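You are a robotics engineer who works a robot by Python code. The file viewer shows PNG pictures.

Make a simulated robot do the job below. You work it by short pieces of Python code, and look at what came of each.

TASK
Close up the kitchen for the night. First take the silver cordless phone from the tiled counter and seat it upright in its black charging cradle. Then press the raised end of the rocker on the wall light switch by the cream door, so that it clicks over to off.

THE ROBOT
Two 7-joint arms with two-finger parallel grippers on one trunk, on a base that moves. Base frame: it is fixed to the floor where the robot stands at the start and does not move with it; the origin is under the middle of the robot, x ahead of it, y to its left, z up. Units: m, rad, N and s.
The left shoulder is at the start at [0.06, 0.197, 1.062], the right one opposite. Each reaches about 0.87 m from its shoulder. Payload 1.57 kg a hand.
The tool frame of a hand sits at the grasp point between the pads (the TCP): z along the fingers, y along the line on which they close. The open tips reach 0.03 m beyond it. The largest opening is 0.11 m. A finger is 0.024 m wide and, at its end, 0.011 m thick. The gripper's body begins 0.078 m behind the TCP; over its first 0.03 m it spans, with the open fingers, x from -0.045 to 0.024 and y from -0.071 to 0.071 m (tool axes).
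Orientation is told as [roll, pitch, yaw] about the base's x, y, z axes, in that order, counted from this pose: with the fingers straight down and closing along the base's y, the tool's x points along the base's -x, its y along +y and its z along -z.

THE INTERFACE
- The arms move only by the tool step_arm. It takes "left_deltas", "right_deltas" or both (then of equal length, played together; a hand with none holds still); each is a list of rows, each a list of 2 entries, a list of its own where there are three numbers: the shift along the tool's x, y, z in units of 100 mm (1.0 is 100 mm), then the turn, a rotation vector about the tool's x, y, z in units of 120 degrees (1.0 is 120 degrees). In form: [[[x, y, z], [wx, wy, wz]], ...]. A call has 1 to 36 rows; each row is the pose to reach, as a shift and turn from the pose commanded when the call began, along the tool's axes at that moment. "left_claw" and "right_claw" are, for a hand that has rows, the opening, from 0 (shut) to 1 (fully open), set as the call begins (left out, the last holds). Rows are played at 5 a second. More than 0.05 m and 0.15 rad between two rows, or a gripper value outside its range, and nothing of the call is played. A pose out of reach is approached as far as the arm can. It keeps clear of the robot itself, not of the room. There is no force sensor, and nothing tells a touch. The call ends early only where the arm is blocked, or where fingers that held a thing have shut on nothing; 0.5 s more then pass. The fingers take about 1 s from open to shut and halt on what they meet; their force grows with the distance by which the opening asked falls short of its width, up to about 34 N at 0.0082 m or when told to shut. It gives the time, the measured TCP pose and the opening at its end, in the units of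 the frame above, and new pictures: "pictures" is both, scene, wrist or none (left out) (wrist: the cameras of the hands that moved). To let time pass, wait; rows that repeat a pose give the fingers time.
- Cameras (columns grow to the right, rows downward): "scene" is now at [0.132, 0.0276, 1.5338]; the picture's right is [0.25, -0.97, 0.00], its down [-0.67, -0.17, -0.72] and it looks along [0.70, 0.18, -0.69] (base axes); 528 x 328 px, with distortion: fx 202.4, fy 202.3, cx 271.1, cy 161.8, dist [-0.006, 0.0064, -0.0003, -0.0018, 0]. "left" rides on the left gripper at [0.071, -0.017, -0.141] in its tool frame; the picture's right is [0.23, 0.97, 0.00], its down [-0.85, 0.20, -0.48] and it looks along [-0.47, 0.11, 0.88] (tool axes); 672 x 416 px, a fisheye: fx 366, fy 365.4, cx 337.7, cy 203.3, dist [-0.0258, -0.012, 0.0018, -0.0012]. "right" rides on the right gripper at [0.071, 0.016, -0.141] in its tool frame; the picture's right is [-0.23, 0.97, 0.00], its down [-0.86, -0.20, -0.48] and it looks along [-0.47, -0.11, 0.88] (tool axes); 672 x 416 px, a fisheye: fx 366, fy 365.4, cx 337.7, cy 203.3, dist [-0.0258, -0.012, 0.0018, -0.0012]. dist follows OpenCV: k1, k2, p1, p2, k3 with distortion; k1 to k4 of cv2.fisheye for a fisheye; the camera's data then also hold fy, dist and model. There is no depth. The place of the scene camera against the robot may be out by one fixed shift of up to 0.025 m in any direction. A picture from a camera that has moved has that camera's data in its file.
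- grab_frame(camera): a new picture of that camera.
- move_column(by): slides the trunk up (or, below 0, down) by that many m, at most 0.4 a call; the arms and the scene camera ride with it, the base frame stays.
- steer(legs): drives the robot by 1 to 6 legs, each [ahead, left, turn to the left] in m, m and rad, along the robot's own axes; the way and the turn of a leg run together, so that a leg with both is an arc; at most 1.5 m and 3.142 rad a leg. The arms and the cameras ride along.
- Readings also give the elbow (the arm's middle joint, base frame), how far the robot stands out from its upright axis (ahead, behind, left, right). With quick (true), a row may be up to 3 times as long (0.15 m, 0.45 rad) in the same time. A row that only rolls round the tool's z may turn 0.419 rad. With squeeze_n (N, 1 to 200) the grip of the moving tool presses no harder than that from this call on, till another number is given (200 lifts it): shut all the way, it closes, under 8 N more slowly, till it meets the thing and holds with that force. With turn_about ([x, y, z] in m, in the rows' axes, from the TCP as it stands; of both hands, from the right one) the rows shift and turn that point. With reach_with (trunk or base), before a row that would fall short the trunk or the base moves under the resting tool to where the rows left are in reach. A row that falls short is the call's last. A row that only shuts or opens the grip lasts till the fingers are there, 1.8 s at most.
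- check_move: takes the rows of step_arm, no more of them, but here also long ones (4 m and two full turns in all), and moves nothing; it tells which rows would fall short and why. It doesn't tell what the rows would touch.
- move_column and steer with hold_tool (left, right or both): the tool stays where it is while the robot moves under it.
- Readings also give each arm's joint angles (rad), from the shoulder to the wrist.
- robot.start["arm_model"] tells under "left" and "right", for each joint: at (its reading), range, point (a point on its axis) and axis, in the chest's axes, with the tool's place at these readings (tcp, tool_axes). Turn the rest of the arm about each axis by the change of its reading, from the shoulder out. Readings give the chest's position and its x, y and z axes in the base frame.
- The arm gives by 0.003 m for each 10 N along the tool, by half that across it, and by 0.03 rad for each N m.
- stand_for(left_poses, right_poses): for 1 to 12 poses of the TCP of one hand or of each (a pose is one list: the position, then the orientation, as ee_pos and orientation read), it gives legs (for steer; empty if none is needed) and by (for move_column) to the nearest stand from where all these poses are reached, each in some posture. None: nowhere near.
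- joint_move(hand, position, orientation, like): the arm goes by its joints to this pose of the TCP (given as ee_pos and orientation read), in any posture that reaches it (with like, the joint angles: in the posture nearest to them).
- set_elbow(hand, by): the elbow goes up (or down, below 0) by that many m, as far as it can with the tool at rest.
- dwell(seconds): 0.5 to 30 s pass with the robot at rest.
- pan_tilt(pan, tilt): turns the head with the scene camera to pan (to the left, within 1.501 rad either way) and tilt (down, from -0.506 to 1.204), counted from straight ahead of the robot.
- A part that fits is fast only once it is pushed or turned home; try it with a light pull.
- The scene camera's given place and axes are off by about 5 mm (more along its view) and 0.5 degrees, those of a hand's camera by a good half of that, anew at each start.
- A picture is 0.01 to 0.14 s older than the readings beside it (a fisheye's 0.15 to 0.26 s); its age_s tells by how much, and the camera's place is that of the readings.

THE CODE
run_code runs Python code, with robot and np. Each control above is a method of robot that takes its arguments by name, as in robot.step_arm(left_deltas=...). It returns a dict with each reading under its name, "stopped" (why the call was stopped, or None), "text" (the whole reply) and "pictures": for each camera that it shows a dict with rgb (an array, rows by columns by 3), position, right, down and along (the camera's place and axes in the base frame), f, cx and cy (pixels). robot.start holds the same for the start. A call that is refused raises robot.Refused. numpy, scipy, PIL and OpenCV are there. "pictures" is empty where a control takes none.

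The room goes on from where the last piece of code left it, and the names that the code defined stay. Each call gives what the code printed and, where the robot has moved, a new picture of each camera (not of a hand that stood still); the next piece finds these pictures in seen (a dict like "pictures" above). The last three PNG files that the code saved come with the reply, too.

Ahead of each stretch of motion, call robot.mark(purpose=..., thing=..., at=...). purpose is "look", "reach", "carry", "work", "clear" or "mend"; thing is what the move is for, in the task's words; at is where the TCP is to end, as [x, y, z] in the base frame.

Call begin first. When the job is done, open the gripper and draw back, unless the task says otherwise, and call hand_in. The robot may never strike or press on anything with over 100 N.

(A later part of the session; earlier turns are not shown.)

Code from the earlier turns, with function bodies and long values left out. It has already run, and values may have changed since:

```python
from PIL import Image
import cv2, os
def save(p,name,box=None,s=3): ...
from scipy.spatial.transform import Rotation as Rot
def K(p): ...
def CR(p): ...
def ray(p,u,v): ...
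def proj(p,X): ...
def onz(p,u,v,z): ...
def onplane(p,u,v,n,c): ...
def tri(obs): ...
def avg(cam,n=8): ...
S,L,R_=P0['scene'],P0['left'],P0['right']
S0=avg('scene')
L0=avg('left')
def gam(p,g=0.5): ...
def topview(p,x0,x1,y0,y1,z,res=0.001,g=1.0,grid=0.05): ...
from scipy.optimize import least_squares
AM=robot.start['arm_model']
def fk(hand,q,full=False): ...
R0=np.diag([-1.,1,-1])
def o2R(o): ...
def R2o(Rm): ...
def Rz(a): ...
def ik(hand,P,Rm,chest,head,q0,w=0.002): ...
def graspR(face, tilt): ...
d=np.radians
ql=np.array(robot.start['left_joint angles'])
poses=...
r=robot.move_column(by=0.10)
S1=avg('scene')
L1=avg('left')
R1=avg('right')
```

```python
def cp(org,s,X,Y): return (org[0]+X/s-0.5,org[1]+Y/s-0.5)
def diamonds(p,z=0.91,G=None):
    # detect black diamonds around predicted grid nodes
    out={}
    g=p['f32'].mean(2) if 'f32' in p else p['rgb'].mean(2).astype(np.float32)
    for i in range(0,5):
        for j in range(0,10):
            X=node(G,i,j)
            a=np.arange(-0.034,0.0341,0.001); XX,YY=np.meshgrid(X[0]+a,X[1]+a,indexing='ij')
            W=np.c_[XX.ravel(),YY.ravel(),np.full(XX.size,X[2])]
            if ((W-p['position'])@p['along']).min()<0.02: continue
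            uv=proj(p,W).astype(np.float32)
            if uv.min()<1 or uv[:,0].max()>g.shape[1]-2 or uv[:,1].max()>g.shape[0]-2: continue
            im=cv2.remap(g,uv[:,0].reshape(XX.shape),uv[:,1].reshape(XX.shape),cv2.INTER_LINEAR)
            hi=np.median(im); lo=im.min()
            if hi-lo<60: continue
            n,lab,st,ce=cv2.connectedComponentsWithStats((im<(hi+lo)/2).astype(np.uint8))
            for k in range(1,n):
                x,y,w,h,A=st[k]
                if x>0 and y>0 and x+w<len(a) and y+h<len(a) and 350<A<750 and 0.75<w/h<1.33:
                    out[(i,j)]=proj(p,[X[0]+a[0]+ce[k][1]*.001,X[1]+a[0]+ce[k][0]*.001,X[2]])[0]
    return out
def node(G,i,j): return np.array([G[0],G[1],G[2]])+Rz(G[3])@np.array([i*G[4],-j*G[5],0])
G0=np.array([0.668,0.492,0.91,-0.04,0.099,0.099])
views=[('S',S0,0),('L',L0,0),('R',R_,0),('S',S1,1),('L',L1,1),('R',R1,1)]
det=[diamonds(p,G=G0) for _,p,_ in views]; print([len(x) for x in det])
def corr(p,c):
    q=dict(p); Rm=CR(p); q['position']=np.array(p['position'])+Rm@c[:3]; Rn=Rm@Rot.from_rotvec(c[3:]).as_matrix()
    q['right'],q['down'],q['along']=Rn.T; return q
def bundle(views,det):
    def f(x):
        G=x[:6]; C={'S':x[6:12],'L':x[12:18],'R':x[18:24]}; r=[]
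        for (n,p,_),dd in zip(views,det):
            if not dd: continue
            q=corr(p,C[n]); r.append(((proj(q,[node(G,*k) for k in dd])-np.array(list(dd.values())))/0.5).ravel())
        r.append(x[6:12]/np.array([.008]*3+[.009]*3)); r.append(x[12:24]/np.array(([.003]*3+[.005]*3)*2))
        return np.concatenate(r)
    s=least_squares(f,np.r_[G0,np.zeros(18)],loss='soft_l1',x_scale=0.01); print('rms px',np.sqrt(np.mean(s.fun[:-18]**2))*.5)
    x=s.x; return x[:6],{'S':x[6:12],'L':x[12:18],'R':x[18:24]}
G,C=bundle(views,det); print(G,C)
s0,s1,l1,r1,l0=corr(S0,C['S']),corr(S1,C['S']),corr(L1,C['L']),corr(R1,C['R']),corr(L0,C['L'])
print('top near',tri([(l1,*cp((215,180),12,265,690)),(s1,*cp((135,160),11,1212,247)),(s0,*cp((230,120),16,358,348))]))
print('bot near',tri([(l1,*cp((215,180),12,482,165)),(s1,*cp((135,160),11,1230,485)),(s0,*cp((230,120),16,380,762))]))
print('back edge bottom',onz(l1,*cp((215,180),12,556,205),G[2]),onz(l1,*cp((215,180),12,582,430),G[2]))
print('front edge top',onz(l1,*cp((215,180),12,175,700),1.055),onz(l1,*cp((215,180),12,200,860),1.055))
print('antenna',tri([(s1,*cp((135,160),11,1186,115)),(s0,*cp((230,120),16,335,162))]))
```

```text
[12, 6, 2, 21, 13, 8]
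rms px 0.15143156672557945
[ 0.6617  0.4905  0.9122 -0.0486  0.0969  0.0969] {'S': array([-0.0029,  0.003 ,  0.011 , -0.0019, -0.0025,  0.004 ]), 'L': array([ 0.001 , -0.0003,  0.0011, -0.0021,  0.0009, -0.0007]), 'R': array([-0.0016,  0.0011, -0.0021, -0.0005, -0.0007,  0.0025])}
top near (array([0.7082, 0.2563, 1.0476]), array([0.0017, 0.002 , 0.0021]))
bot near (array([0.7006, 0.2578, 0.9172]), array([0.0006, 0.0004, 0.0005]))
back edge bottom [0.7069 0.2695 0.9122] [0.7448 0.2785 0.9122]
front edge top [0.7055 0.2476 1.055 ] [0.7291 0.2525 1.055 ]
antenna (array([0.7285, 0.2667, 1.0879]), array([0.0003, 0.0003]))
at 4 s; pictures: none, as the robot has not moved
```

```python
print('back top near front',tri([(r1,*cp((600,55),12,800,405)),(s1,*cp((135,160),11,200,505)),(l0,*cp((370,215),10,772,615))]))
print('back top far front',tri([(r1,*cp((600,55),12,765,885)),(s1,*cp((135,160),11,335,365))]))
print('base near front top',tri([(r1,*cp((600,55),12,285,230)),(l0,*cp((370,215),10,350,248))]))
print('lip near front top',tri([(r1,*cp((600,55),12,470,335)),(l0,*cp((370,215),10,465,420))]))
print('side near front top',tri([(r1,*cp((600,55),12,595,365)),(l0,*cp((370,215),10,560,505))]))
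st=r
def pose(hand,s=None):
    s=s or st; return np.array(s[hand+'_ee_pos'],float),o2R(s[hand+'_orientation'])
def rows_from(P0_,R0_,poses):
    return [[(R0_.T@(P-P0_)/0.1).tolist(),(Rot.from_matrix(R0_.T@Rm).as_rotvec()/d(120)).tolist()] for P,Rm in poses]
def ease(n,a=0.25):
    t=np.linspace(0,1,1001); v=np.clip(np.minimum(t,1-t)/a,0,1); v=np.sin(v*np.pi/2); s=np.cumsum(v); s=(s-s[0])/(s[-1]-s[0]); return np.interp(np.arange(1,n+1)/n,t,s)
def bez(pts,s):
    pts=[np.array(p,float) for p in pts]
    while len(pts)>1: pts=[a*(1-s)+b*s for a,b in zip(pts[:-1],pts[1:])]
    return pts[0]
def path(Pa,Ra,Pb,Rb,n,via=(),rend=1.0,rstart=0.0):
    rv=Rot.from_matrix(Ra.T@Rb).as_rotvec()
    return [(bez([Pa,*via,Pb],s),Ra@Rot.from_rotvec(rv*np.clip((s-rstart)/(rend-rstart),0,1)).as_matrix()) for s in ease(n)]
def steps(Pa,Ra,ps):
    ps=[(Pa,Ra)]+ps
    return max(np.linalg.norm(a[0]-b[0]) for a,b in zip(ps[:-1],ps[1:])),max(Rot.from_matrix(a[1].T@b[1]).magnitude() for a,b in zip(ps[:-1],ps[1:]))
Pg=np.array([0.726,0.262,1.028]); Rg=graspR(d(-77),d(22)); Ppre=Pg-0.10*Rg[:,2]
Pa,Ra=pose('left'); ps=path(Pa,Ra,Ppre,Rg,18,via=[[0.70,0.23,1.25]]); print(steps(Pa,Ra,ps))
rowsL=rows_from(Pa,Ra,ps)
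print(robot.check_move(left_deltas=rows_from(Pa,Ra,ps+path(Ppre,Rg,Pg,Rg,5)))['text'])
ch=np.array(st['chest position']); q=np.array(st['left_joint angles'])
for P,Rm in ps+[(Pg,Rg)]:
    q,e=ik('left',P,Rm,ch,0,q); pts=fk('left',q,True)[2]+ch
print(q,pts[3:6],e)
```

```text
back top near front (array([0.5603, 0.5681, 0.9877]), array([0.0013, 0.0014, 0.0001]))
back top far front (array([0.6268, 0.563 , 0.9871]), array([0.0015, 0.0015]))
base near front top (array([0.5462, 0.5054, 0.9308]), array([0., 0.]))
lip near front top (array([0.5567, 0.5234, 0.9548]), array([0.0007, 0.0007]))
side near front top (array([0.5575, 0.5358, 0.971 ]), array([0.001, 0.001]))
(np.float64(0.03347333614810366), 0.1239336166763627)
every row is in reach
[-0.1436  0.916  -0.2112  1.0098 -0.2114  1.3248  1.8651] [[0.443  0.1656 1.3229]
 [0.5482 0.1642 1.323 ]
 [0.7465 0.1733 1.2533]] 2.4961879642529217e-05
at 4 s; pictures: scene
```

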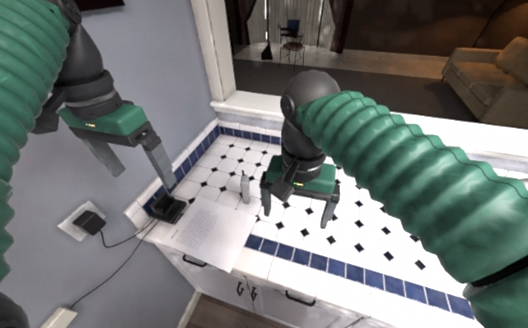

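```python
Pr,Rr=pose('right'); psr=path(Pr,Rr,np.array([0.46,-0.21,1.24]),Rr,12); psr+= [psr[-1]]*6
rowsR=rows_from(Pr,Rr,psr)
print(robot.check_move(left_deltas=rowsL,right_deltas=rowsR)['text'])
robot.mark(purpose="reach",thing="silver cordless phone",at=Pg.tolist())
st=robot.step_arm(left_deltas=rowsL,right_deltas=rowsR,left_claw=0.85); print(st['text'])
S2=avg('scene');L2=avg('left')
save(gam(L2,.8),'a.png',s=2)
```

```text
every row is in reach
t: 9.1
left_ee_pos: [0.7323, 0.2245, 1.1212]
left_orientation: [0.0, -0.387, 1.799]
left_width: 0.094
left_joint angles: [-0.175, 0.908, -0.178, 0.705, -0.23, 1.642, 1.848]
left_elbow: [0.4409, 0.1601, 1.3258]
right_ee_pos: [0.4586, -0.2121, 1.2439]
right_orientation: [-0.002, 0.001, 0.001]
right_width: 0.1098
right_joint angles: [0.138, -0.216, 0.07, 1.852, 0.014, 1.504, -0.07]
right_elbow: [0.1467, -0.1902, 1.4739]
left joints allow a turn about the tool's z of: [5.061, -1.222]
right joints allow a turn about the tool's z of: [3.142, -2.967]
trunk travel left (down, up): [-0.656, 0.334]
robot x, y, heading: [0.1185, -0.0008, -0.002]
stands out: [0.687, 0.308, 0.275, 0.283]
chest position: [0.1195, -0.0009, 1.1611]
chest axes: [[1.0, 0.0016, -0.002], [-0.0016, 1.0, 0.0002], [0.002, -0.0002, 1.0]]
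head pan, tilt: [0.255, 0.759]
at 9 s; pictures: scene, right, left, a.png
```

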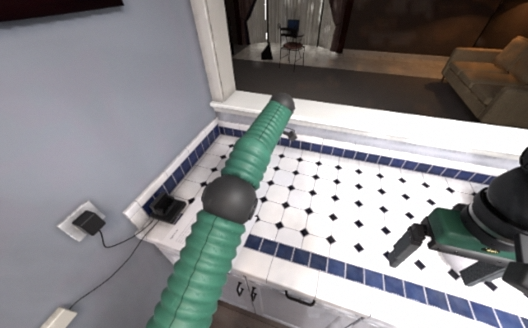

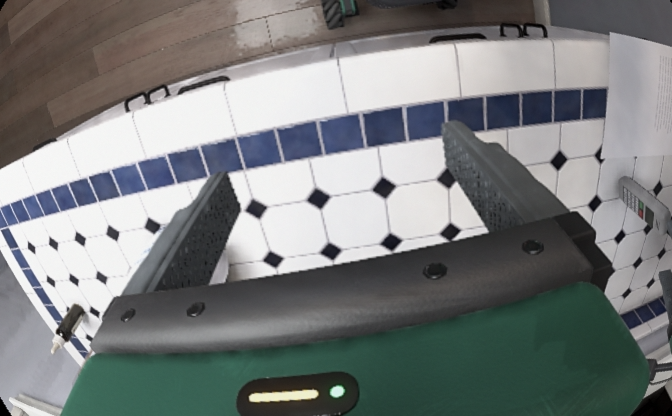

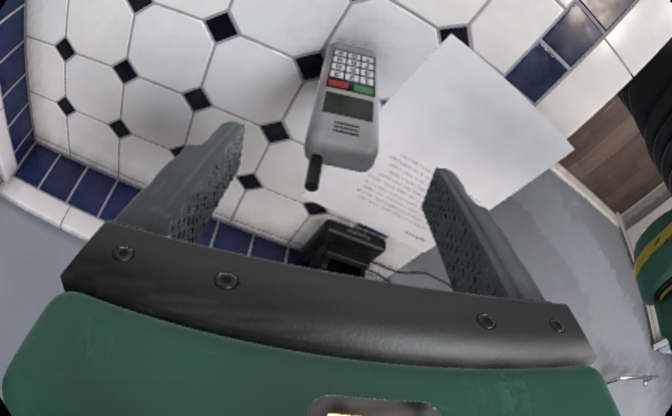

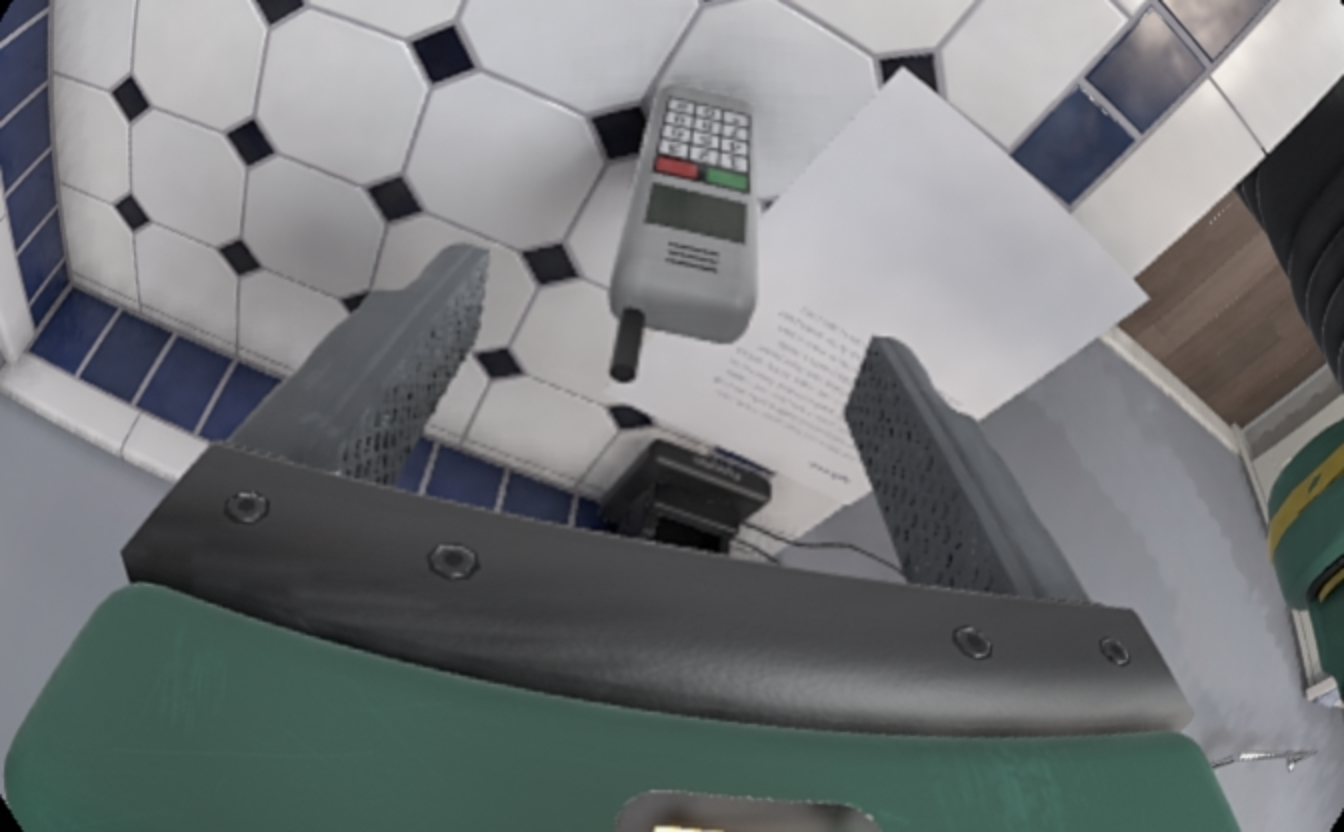

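```python
R2=avg('right')
views+= [('S',S2,2),('L',L2,2),('R',R2,2)]
det=[diamonds(p,G=G) for _,p,_ in views]; print([len(x) for x in det])
G,C=bundle(views,det); print(G,C)
def cc(p,n): return corr(p,C[n])
def box_edges(c,Rm,sz):
    E=[]; h=np.array(sz)/2
    for ax in range(3):
        o=[i for i in range(3) if i!=ax]
        for a in(-1,1):
            for b in(-1,1):
                p=np.zeros(3);p[o[0]]=a*h[o[0]];p[o[1]]=b*h[o[1]];q=p.copy();p[ax]=-h[ax];q[ax]=h[ax]
                E.append((c+Rm@p,c+Rm@q))
    return E
def overlay(p,E,box,s,g=.7,col=(255,0,0)):
    im=np.ascontiguousarray(np.array(Image.fromarray(gam(p,g)).crop(box).resize(((box[2]-box[0])*s,(box[3]-box[1])*s),Image.BICUBIC)))
    for a,b in E:
        uv=(proj(p,np.linspace(a,b,10))+0.5-np.array(box[:2]))*s
        cv2.polylines(im,[uv.round().astype(np.int32)],False,col,1,cv2.LINE_AA)
    return im
def hcat(*ims):
    h=max(i.shape[0] for i in ims); return np.hstack([np.pad(i,((0,h-i.shape[0]),(0,0),(0,0))) for i in ims])
E=box_edges(np.array([0.726,0.262,G[2]+.07]),Rz(d(13)),[0.048,0.025,0.14])
Image.fromarray(overlay(cc(L2,'L'),E,(285,30,400,200),6)).save('a.png')
Image.fromarray(hcat(overlay(cc(L1,'L'),E,(215,180,285,265),8),overlay(cc(R2,'R'),E,(605,165,672,250),8),overlay(cc(S1,'S'),E,(230,160,260,215),12))).save('b.png')
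save(gam(L2,.5),'c.png',box=(290,205,400,290),s=10)
```

```text
[11, 7, 2, 21, 15, 11, 35, 8, 13]
rms px 0.19805458739574242
[ 0.662   0.4887  0.9156 -0.0496  0.0964  0.0962] {'S': array([-0.0042,  0.004 ,  0.014 ,  0.0008, -0.0013,  0.0047]), 'L': array([ 0.0005,  0.0013,  0.0026, -0.0016,  0.0001, -0.0009]), 'R': array([ 0.0012,  0.0025, -0.0014, -0.0001, -0.0034,  0.0024])}
at 9 s; pictures: a.png, b.png, c.png
```

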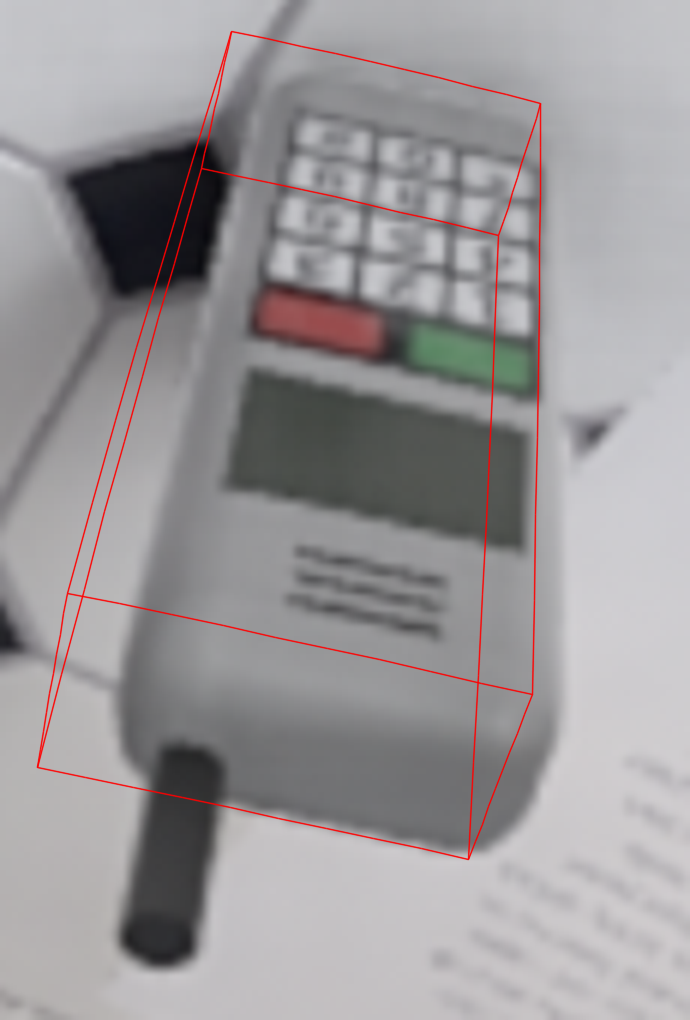

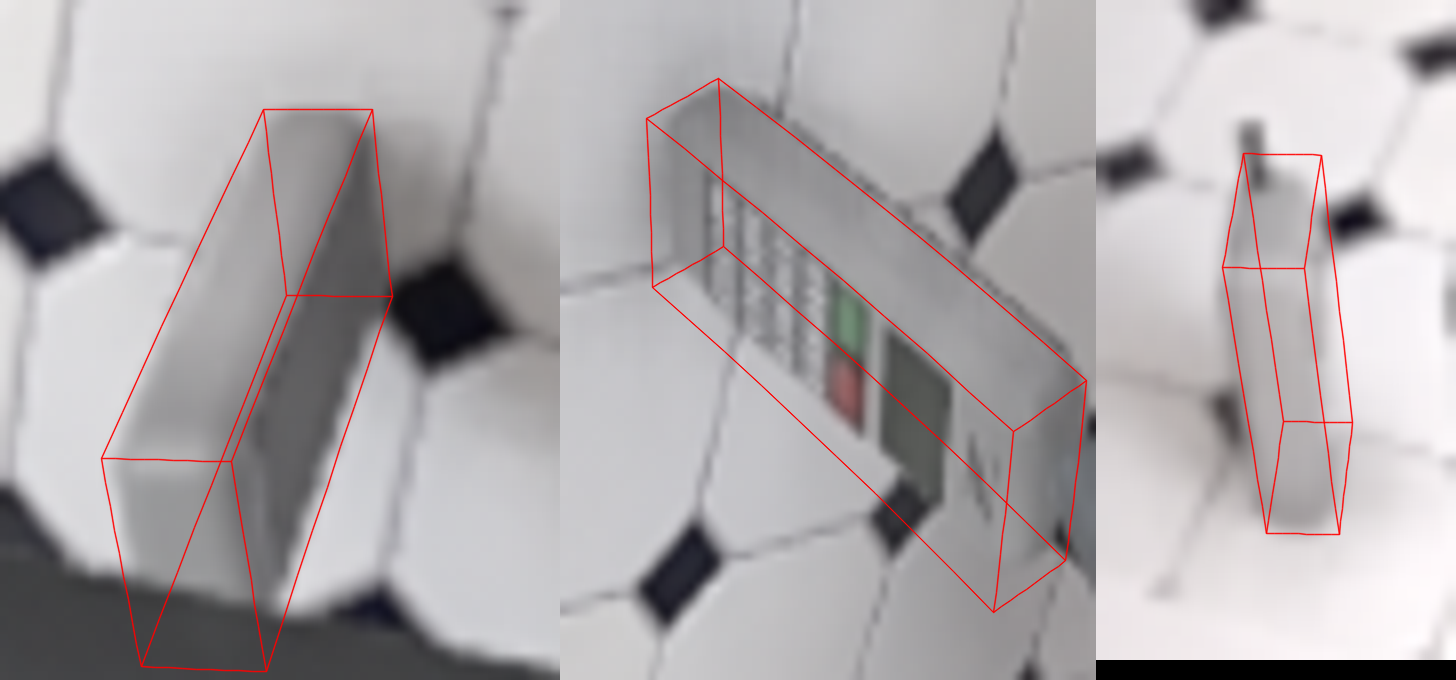

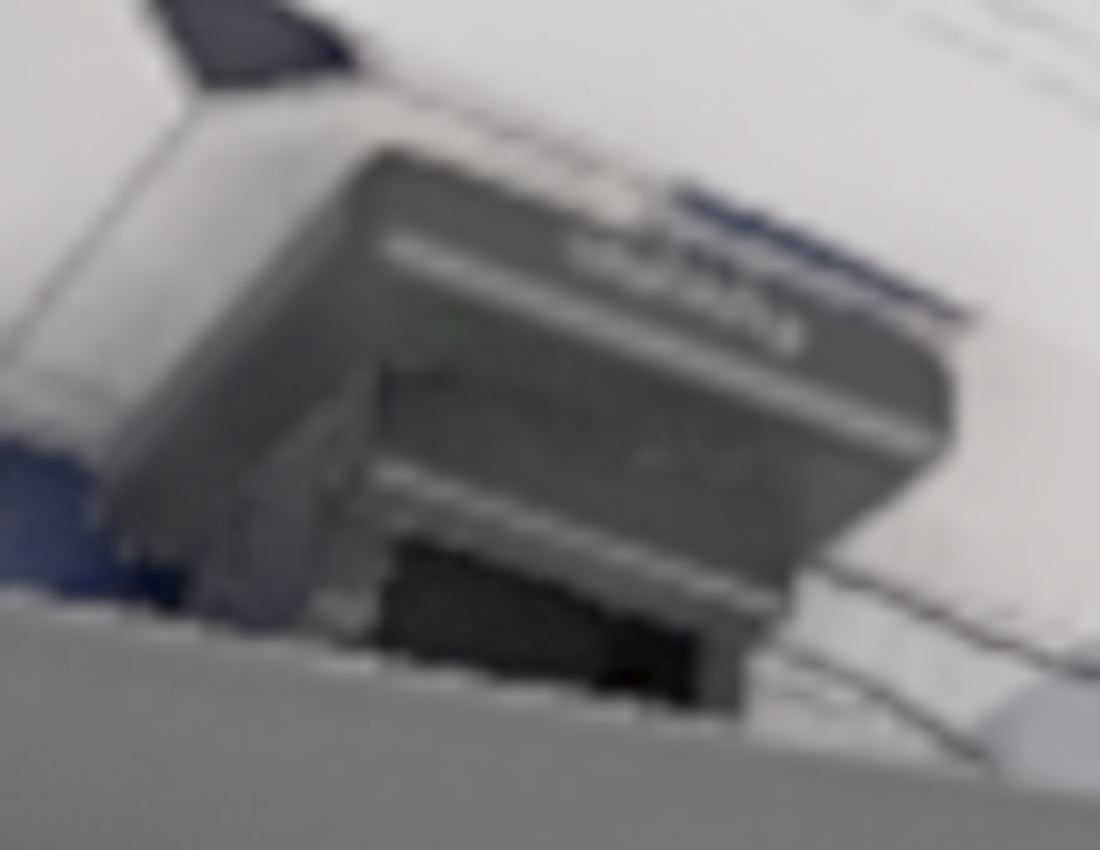

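```python
def planeview(p,O,U,V,u0,u1,v0,v1,res,g=.5,grid=0.01):
    us=np.arange(u0,u1,res); vs=np.arange(v1,v0,-res); UU,VV=np.meshgrid(us,vs)
    W=np.array(O)+UU.reshape(-1,1)*np.array(U)+VV.reshape(-1,1)*np.array(V)
    uv=proj(p,W).astype(np.float32)
    im=np.ascontiguousarray(cv2.remap(gam(p,g),uv[:,0].reshape(UU.shape),uv[:,1].reshape(UU.shape),cv2.INTER_CUBIC))
    for u in np.arange(np.ceil(u0/grid)*grid,u1,grid):
        c=int(round((u-u0)/res)); cv2.putText(im,'%d'%round(u*1000),(c-10,12),0,0.35,(255,0,0),1)
        for v in np.arange(np.ceil(v0/grid)*grid,v1,grid): cv2.circle(im,(c,int(round((v1-v)/res))),1,(255,0,0),-1)
    for v in np.arange(np.ceil(v0/grid)*grid,v1,grid): cv2.putText(im,'%d'%round(v*1000),(0,int(round((v1-v)/res))+4),0,0.35,(255,0,0),1)
    return im
def boost(p,k=3.0):
    q=dict(p); q['f32']=np.clip(p['f32']*k,0,255); return q
Rc=Rz(-0.05)
Image.fromarray(hcat(*[planeview(boost(cc(p,n)),[0.557+0.55*0.05,0,0],Rc[:,1],[0,0,1],0.49,0.61,0.90,1.02,0.00025,g=.9) for p,n in((L0,'L'),(L1,'L'),(S2,'S'))])).save('a.png')
Pa,Ra=pose('left'); w=st['left_width']/2
E=box_edges(np.array([0.7215,0.263,G[2]+.0715]),Rz(d(13)),[0.046,0.024,0.143])
Ef=[]
for sg in(-1,1): Ef+=box_edges(Pa+Ra@np.array([0,sg*(w+.0055),0.0]),Ra,[.024,.011,.06])
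Image.fromarray(overlay(cc(L2,'L'),E+Ef,(170,30,500,250),4)).save('b.png')
```

```text
at 9 s; pictures: a.png, b.png
```

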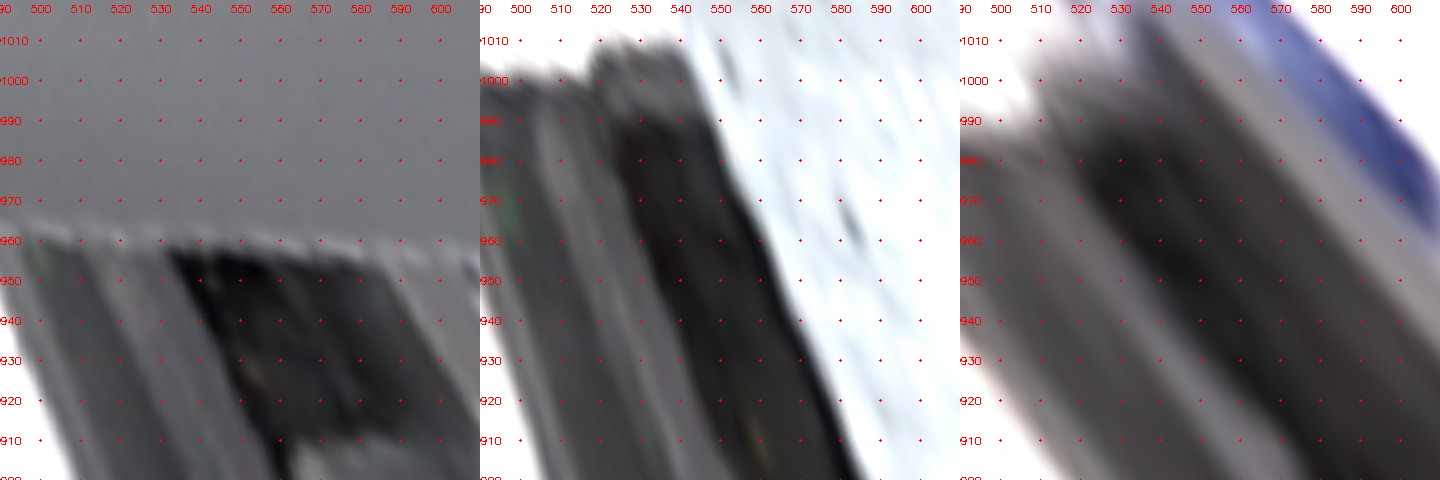

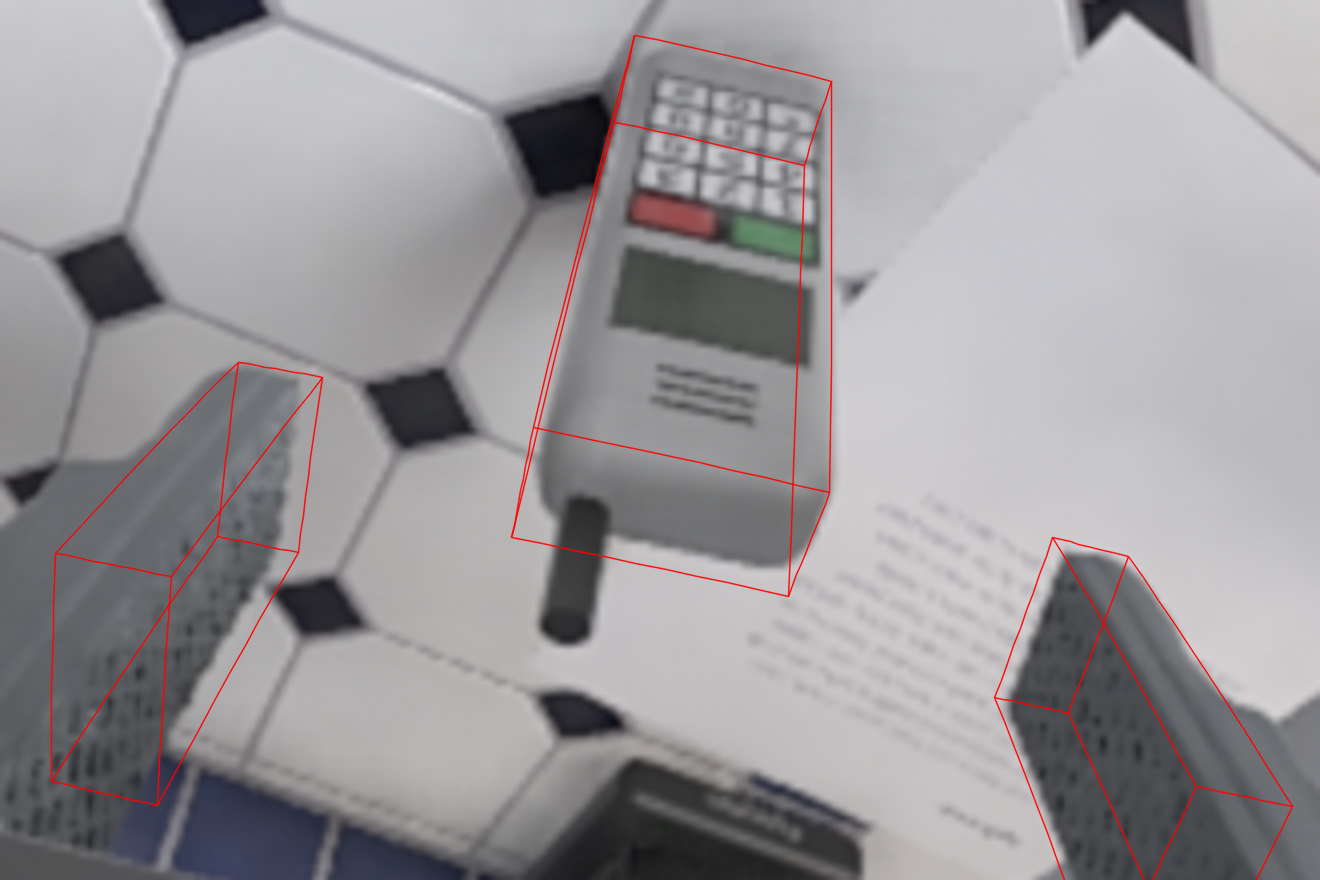

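```python
Pg=np.array([0.7208,0.2622,1.028])
Pa,Ra=pose('left'); ps=path(Pa,Ra,Pg,Rg,7,via=[Pg-0.05*Rg[:,2]])
robot.mark(purpose="reach",thing="silver cordless phone",at=Pg.tolist())
st=robot.step_arm(left_deltas=rows_from(Pa,Ra,ps),pictures='wrist'); print(st['stopped'],st['left_ee_pos'],st['left_orientation'])
L3=avg('left',4); st3=st
if st['stopped'] is None and np.linalg.norm(pose('left')[0]-Pg)<0.004:
    st=robot.step_arm(left_deltas=[[[0,0,0],[0,0,0]]],left_claw=0,squeeze_n=22); print(st['text'])
L4=avg('left',4); st4=st
Image.fromarray(hcat(overlay(cc(L3,'L'),E,(250,40,430,300),4),overlay(cc(L4,'L'),E,(250,40,430,300),4))).save('a.png')
```

```text
None [0.7203, 0.2629, 1.0289] [0.001, -0.387, 1.799]
t: 13.2
left_ee_pos: [0.7192, 0.2622, 1.0298]
left_orientation: [-0.001, -0.385, 1.798]
left_width: 0.0469
left_joint angles: [-0.143, 0.876, -0.197, 1.066, -0.23, 1.306, 1.878]
left_elbow: [0.4398, 0.1671, 1.3326]
right_ee_pos: [0.4588, -0.2121, 1.2438]
right_orientation: [-0.002, 0.001, 0.001]
right_width: 0.1098
right_joint angles: [0.138, -0.216, 0.07, 1.852, 0.014, 1.504, -0.07]
right_elbow: [0.1467, -0.1902, 1.4739]
left joints allow a turn about the tool's z of: [5.236, -1.396]
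trunk travel left (down, up): [-0.656, 0.334]
robot x, y, heading: [0.1185, -0.0008, -0.002]
stands out: [0.674, 0.308, 0.29, 0.283]
chest position: [0.1195, -0.0009, 1.1612]
chest axes: [[1.0, 0.0016, -0.002], [-0.0016, 1.0, 0.0002], [0.002, -0.0001, 1.0]]
head pan, tilt: [0.255, 0.759]
at 13 s; pictures: scene, left, a.png
```

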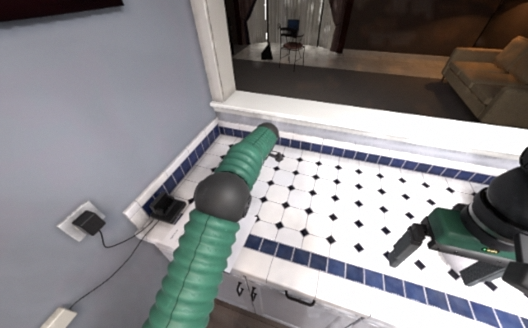

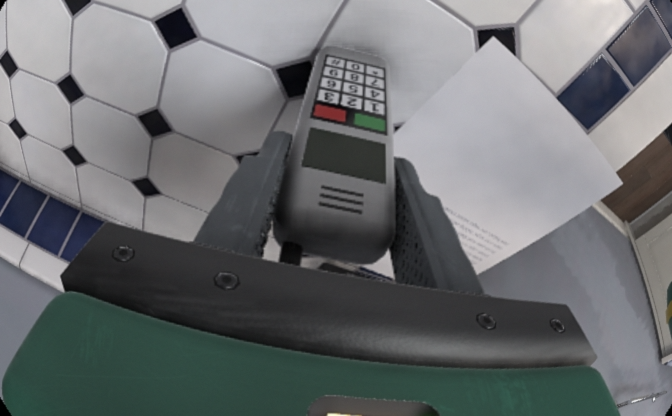

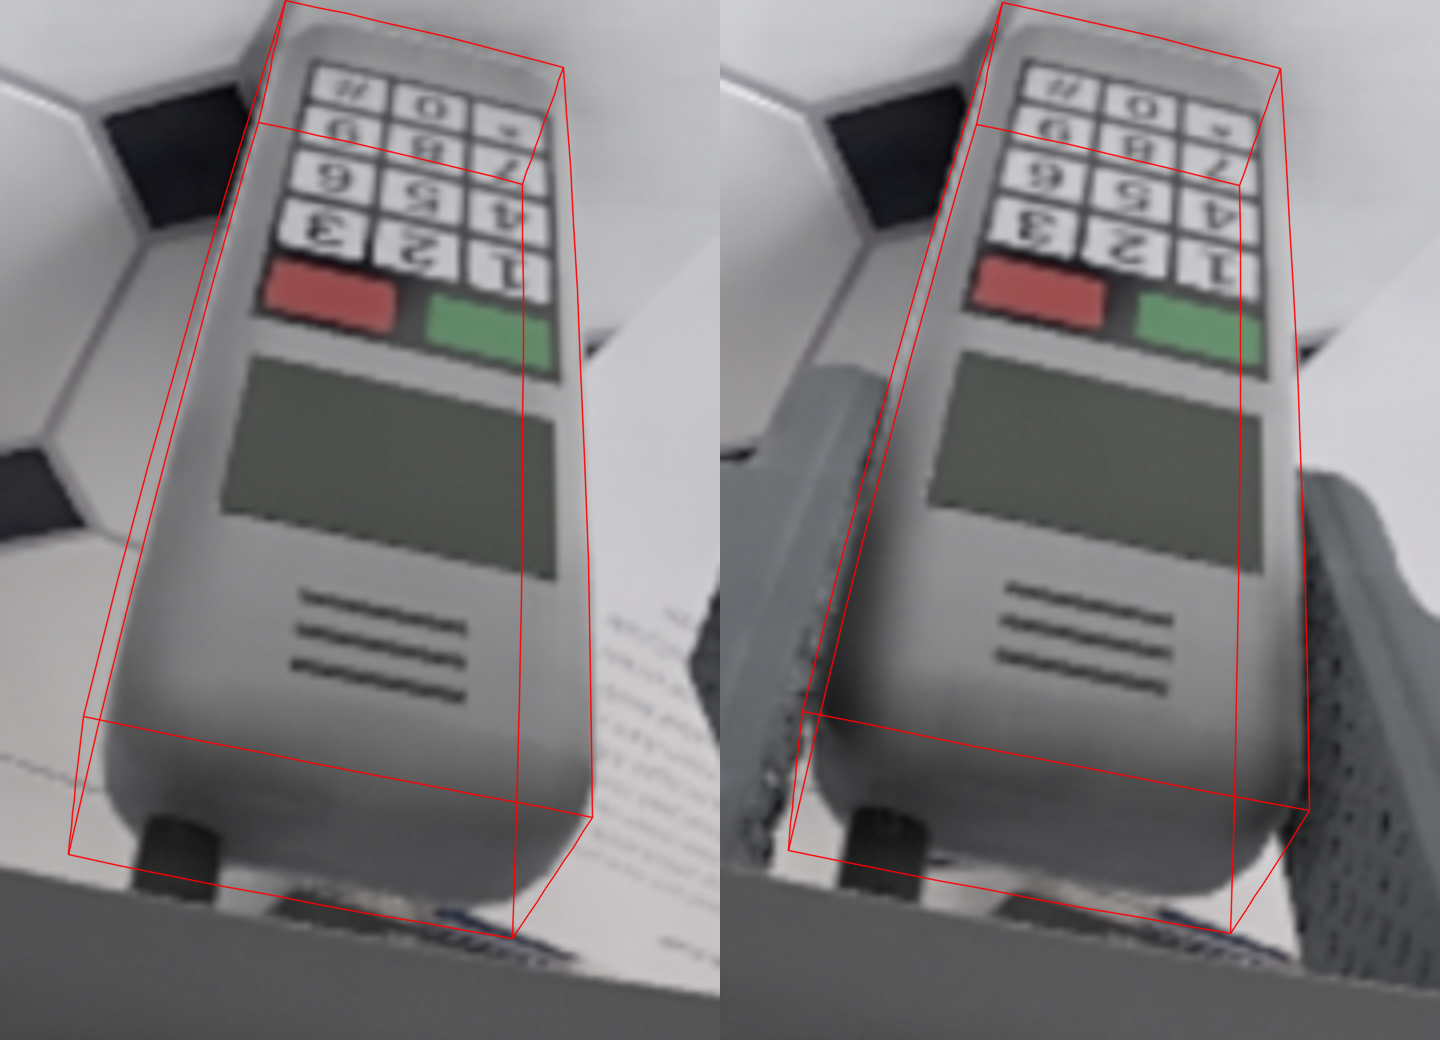

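```python
Pa,Ra=pose('left')
ph_c=np.array([0.7207,0.2625,G[2]]); ph_R=Rz(d(13))   # bottom centre, axes: x width, y back, z up
T_b=Ra.T@(ph_c-Pa); T_R=Ra.T@ph_R; print(T_b)
s1,l1,r1,l0,l2,s2=cc(S1,'S'),cc(L1,'L'),cc(R1,'R'),cc(L0,'L'),cc(L2,'L'),cc(S2,'S')
print('led',tri([(r1,*cp((600,55),12,312,755)),(l0,*cp((370,215),10,205,660)),(l2,*cp((290,205),10,452,322))]))
print('base near front top',tri([(r1,*cp((600,55),12,285,230)),(l0,*cp((370,215),10,350,248)),(l2,*cp((290,205),10,925,442))]))
print('base far front top',tri([(r1,*cp((600,55),12,260,850)),(l2,*cp((290,205),10,388,242))]))
print('lip near front top',tri([(r1,*cp((600,55),12,470,335)),(l0,*cp((370,215),10,465,420)),(l2,*cp((290,205),10,770,607))]))
print('lip far front top',tri([(r1,*cp((600,55),12,448,835)),(l2,*cp((290,205),10,375,468))]))
print('side near front top inner',tri([(r1,*cp((600,55),12,595,432)),(l0,*cp((370,215),10,550,540)),(l2,*cp((290,205),10,700,712))]))
print('side far front top inner',tri([(r1,*cp((600,55),12,572,800)),(l2,*cp((290,205),10,380,620))]))
print('back top near front',tri([(r1,*cp((600,55),12,800,405)),(l0,*cp((370,215),10,772,615))]))
Image.fromarray(hcat(overlay(boost(l0,3.5),[],(380,225,470,295),8,g=.9),overlay(boost(l1,3.5),[],(390,135,475,215),8,g=.9))).save('a.png')
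Image.fromarray(hcat(overlay(boost(r1,3.5),[],(605,62,672,135),11,g=.9),overlay(boost(s2,3),[],(143,186,192,230),15,g=.9))).save('b.png')
```

```text
[ 0.0429 -0.0014  0.1058]
led (array([0.6224, 0.5043, 0.9399]), array([0.0013, 0.0011, 0.0002]))
base near front top (array([0.547 , 0.5039, 0.9332]), array([0.0007, 0.0006, 0.0006]))
base far front top (array([0.6359, 0.497 , 0.9356]), array([0.0002, 0.0002]))
lip near front top (array([0.5593, 0.5241, 0.9545]), array([0.0013, 0.0008, 0.0017]))
lip far front top (array([0.6273, 0.5152, 0.9598]), array([0.0001, 0.0001]))
side near front top inner (array([0.5668, 0.5355, 0.9707]), array([0.0013, 0.0012, 0.0013]))
side far front top inner (array([0.6188, 0.5288, 0.9744]), array([0.0002, 0.0002]))
back top near front (array([0.5612, 0.567 , 0.9878]), array([0.0003, 0.0003]))
at 13 s; pictures: a.png, b.png
```

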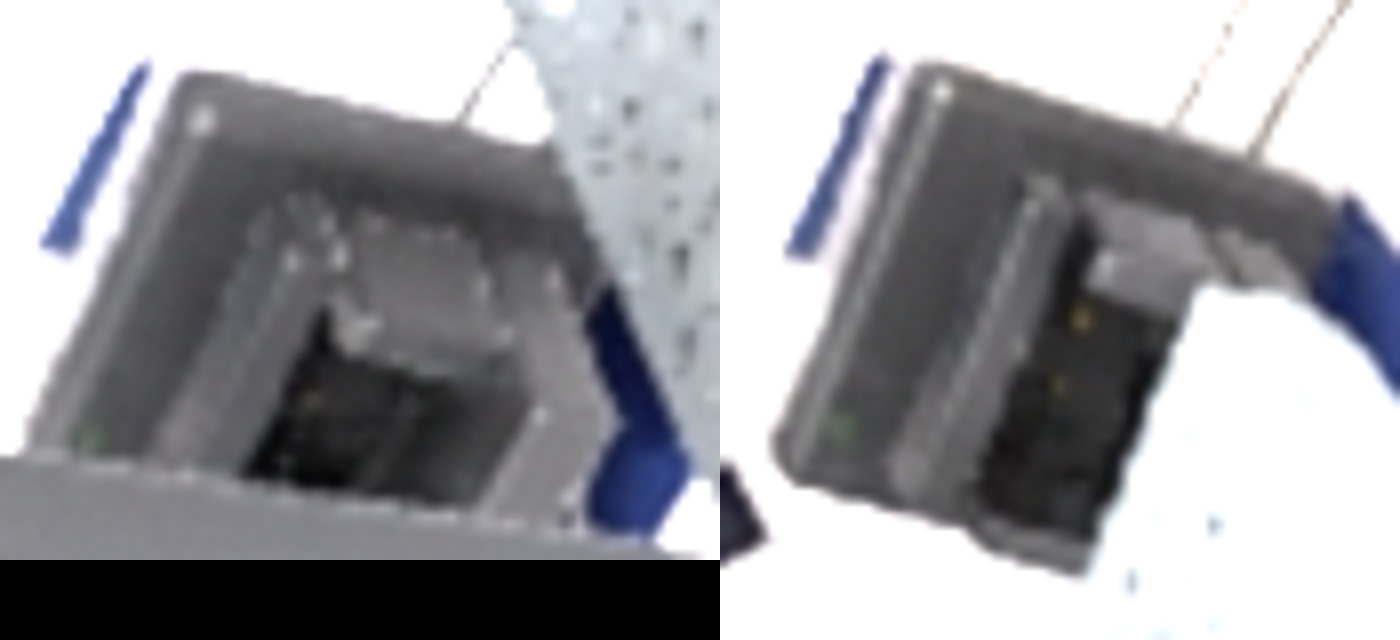

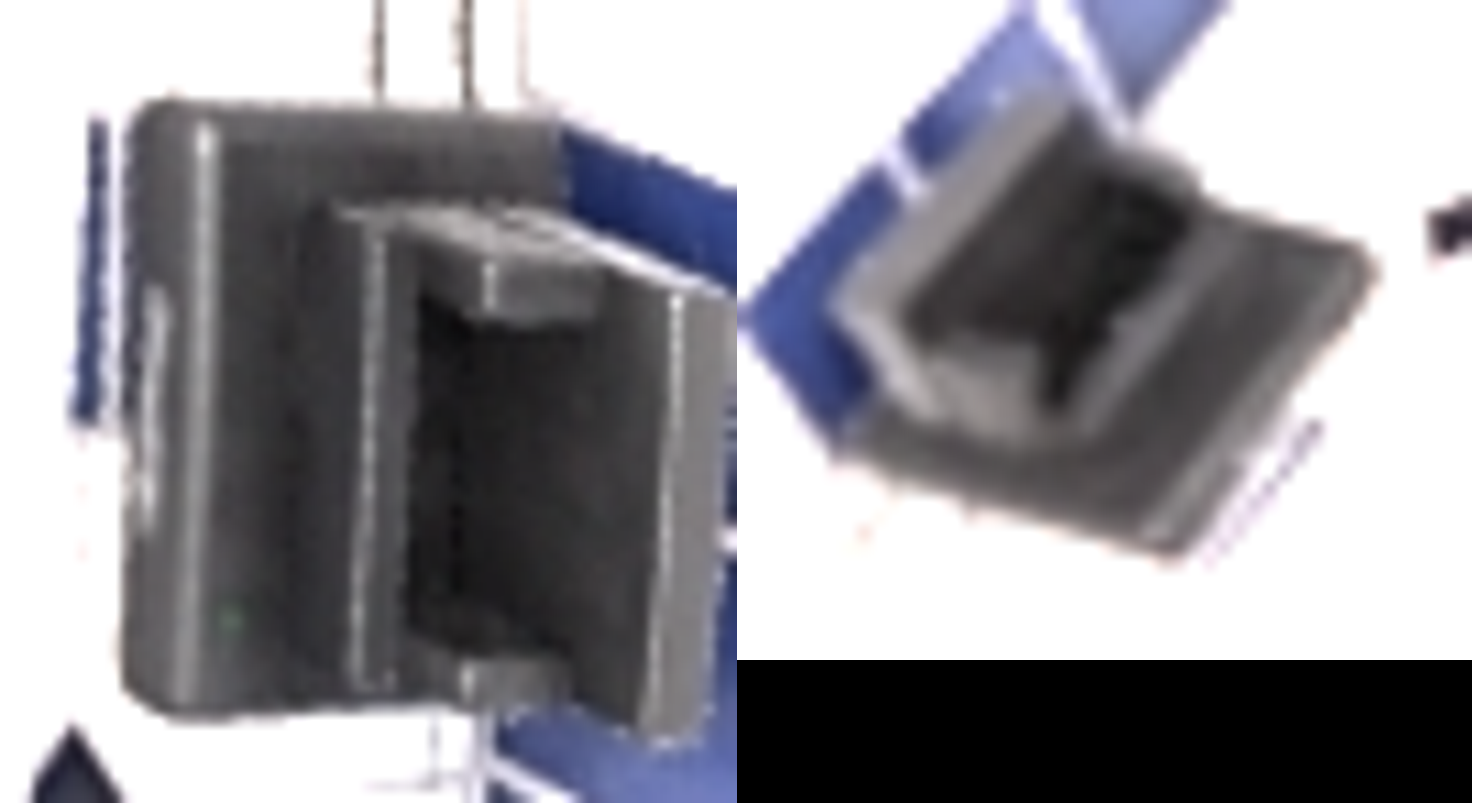

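```python
print('pin',tri([(l0,*cp((380,225),8,312,398)),(l1,*cp((390,135),8,362,318))]))
for z in(.936,.94): print(onz(l1,*cp((390,135),8,362,318),z),onz(l1,*cp((390,135),8,340,385),z))
def Rx(a): return Rot.from_euler('x',a).as_matrix()
def cradle(c,yaw,lean,iw=0.052,idp=0.028,hl=0.02,hs=0.038,hb=0.056,t=0.009,tb=0.012):
    Rm=Rz(yaw)@Rx(-lean); c=np.array(c); E=[]
    for cen,sz in (([0,-idp/2-t/2,hl/2],[iw+2*t,t,hl]),([0,idp/2+tb/2,hb/2],[iw+2*t,tb,hb]),([iw/2+t/2,0,hs/2],[t,idp,hs]),([-iw/2-t/2,0,hs/2],[t,idp,hs])):
        E+=box_edges(c+Rm@np.array(cen),Rm,sz)
    return E
def showc(E):
    Image.fromarray(hcat(overlay(boost(l0,3.5),E,(380,225,470,295),8,g=.9),overlay(boost(l1,3.5),E,(390,135,475,215),8,g=.9))).save('a.png')
    Image.fromarray(hcat(overlay(boost(r1,3.5),E,(605,62,672,135),11,g=.9),overlay(boost(s2,3),E,(143,186,192,230),15,g=.9))).save('b.png')
    Image.fromarray(overlay(boost(l2,3.5),E,(295,210,395,290),9,g=.9)).save('c.png')
Ec=cradle([0.593,0.5395,0.937],d(-4),d(12)); showc(Ec)
```

```text
pin (array([0.5689, 0.5274, 0.9843]), array([0.002, 0.002]))
[0.5862 0.5482 0.936 ] [0.6021 0.5488 0.936 ]
[0.5847 0.5467 0.94  ] [0.6005 0.5473 0.94  ]
at 13 s; pictures: a.png, b.png, c.png
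```

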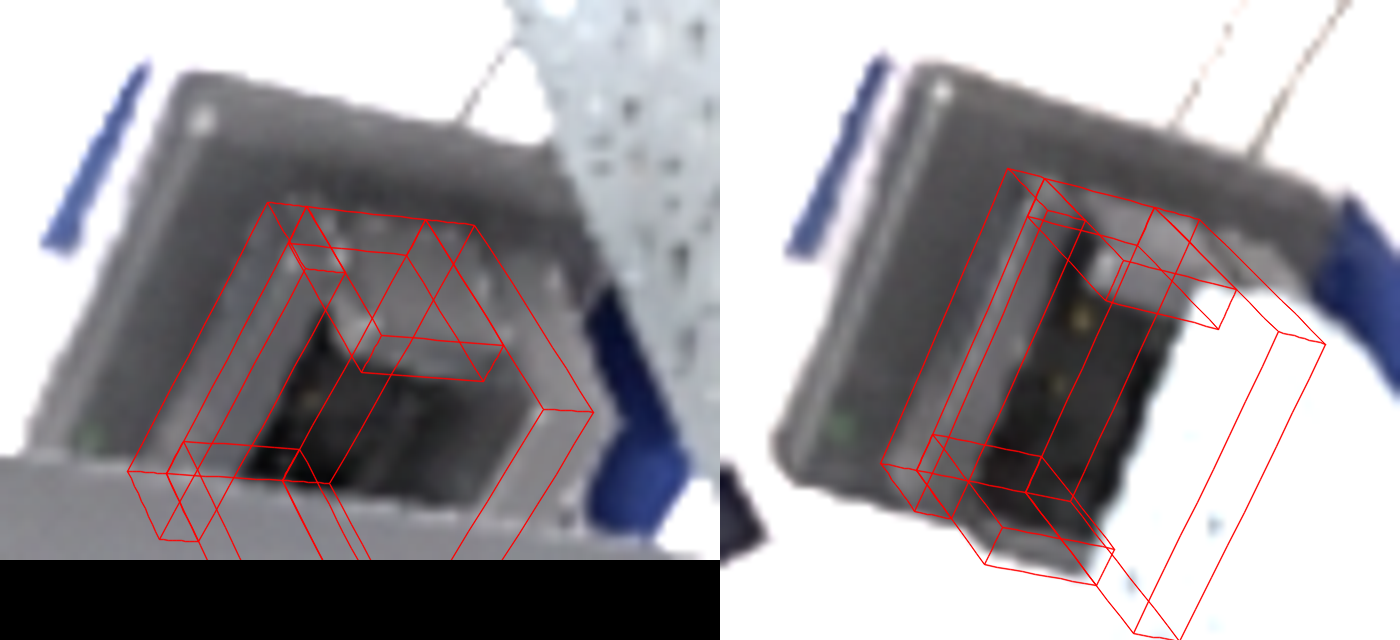

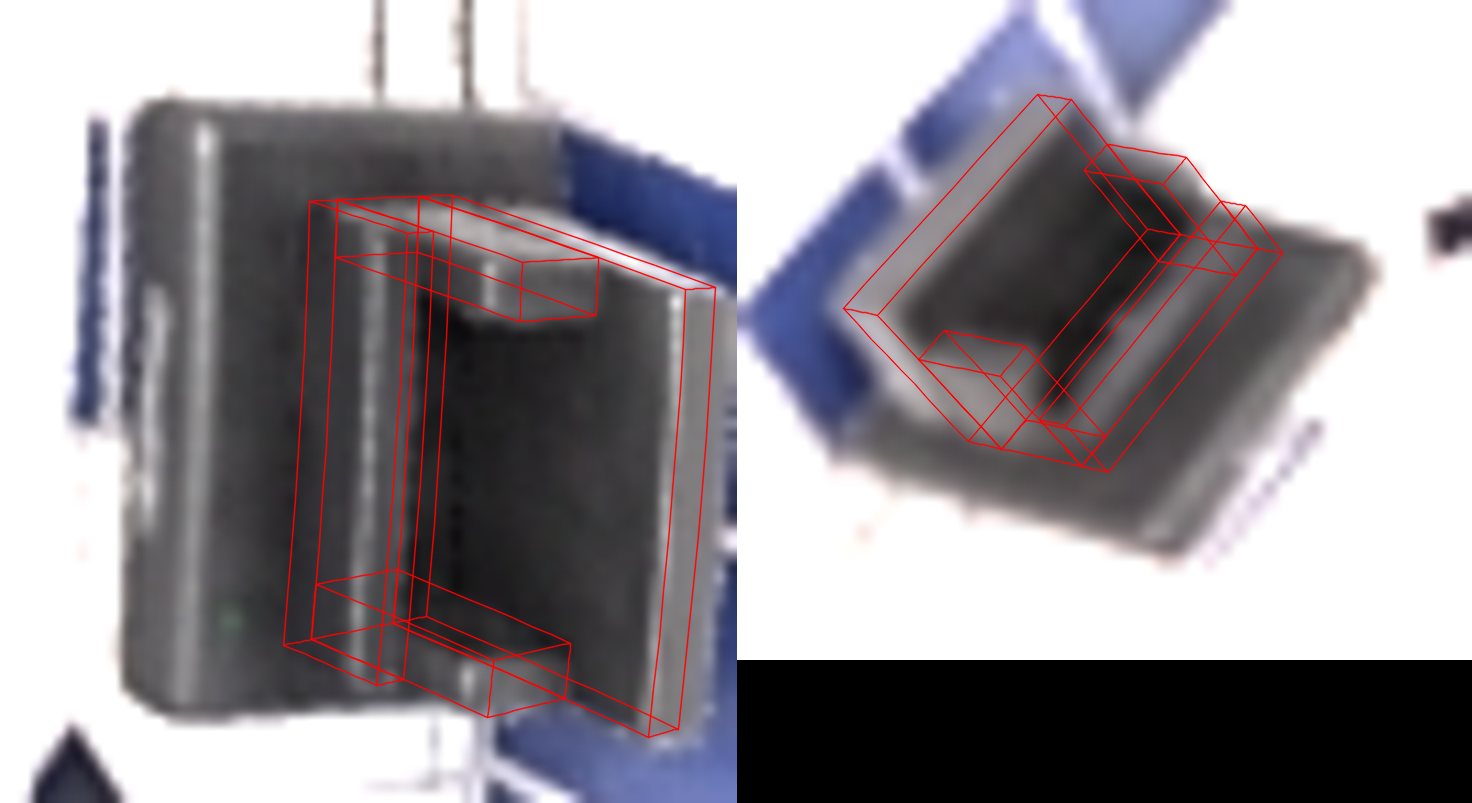

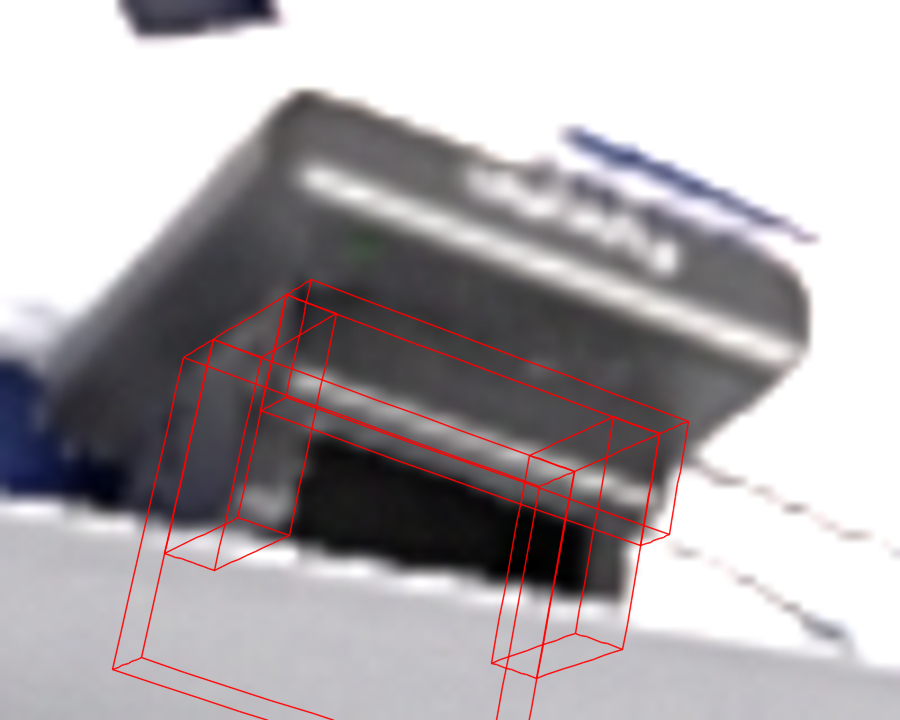

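```python
def tcp_for(b,yaw,lean):
    Rp=Rz(yaw)@Rx(-lean); Rt=Rp@T_R.T; return np.array(b)-Rt@T_b,Rt
def simcam(P,Rt,ref=None):
    ref=cc(L4,'L'); P4,R4=pose('left',st4); q=dict(ref); M=Rt@R4.T
    q['position']=P+M@(ref['position']-P4)
    for k in('right','down','along'): q[k]=M@ref[k]
    return q
Ec=cradle([0.593,0.547,0.937],d(-3.5),d(5),hl=.018,hs=.035,hb=.054)
ims=[]
for b in([0.65,0.52,1.02],[0.64,0.53,1.04],[0.593,0.553,1.04]):
    P,Rt=tcp_for(b,d(-3.5),0); ims.append(overlay(simcam(P,Rt),Ec,(250,0,480,200),2))
Image.fromarray(hcat(*ims)).save('d.png')
Image.fromarray(hcat(overlay(boost(l0,3.5),Ec,(380,225,470,295),8,g=.9),overlay(boost(l1,3.5),Ec,(390,135,475,215),8,g=.9))).save('a.png')
Image.fromarray(hcat(overlay(boost(r1,3.5),Ec,(605,62,672,135),11,g=.9),overlay(boost(s2,3),Ec,(143,186,192,230),15,g=.9))).save('b.png')
```

```text
at 13 s; pictures: d.png, a.png, b.png
```

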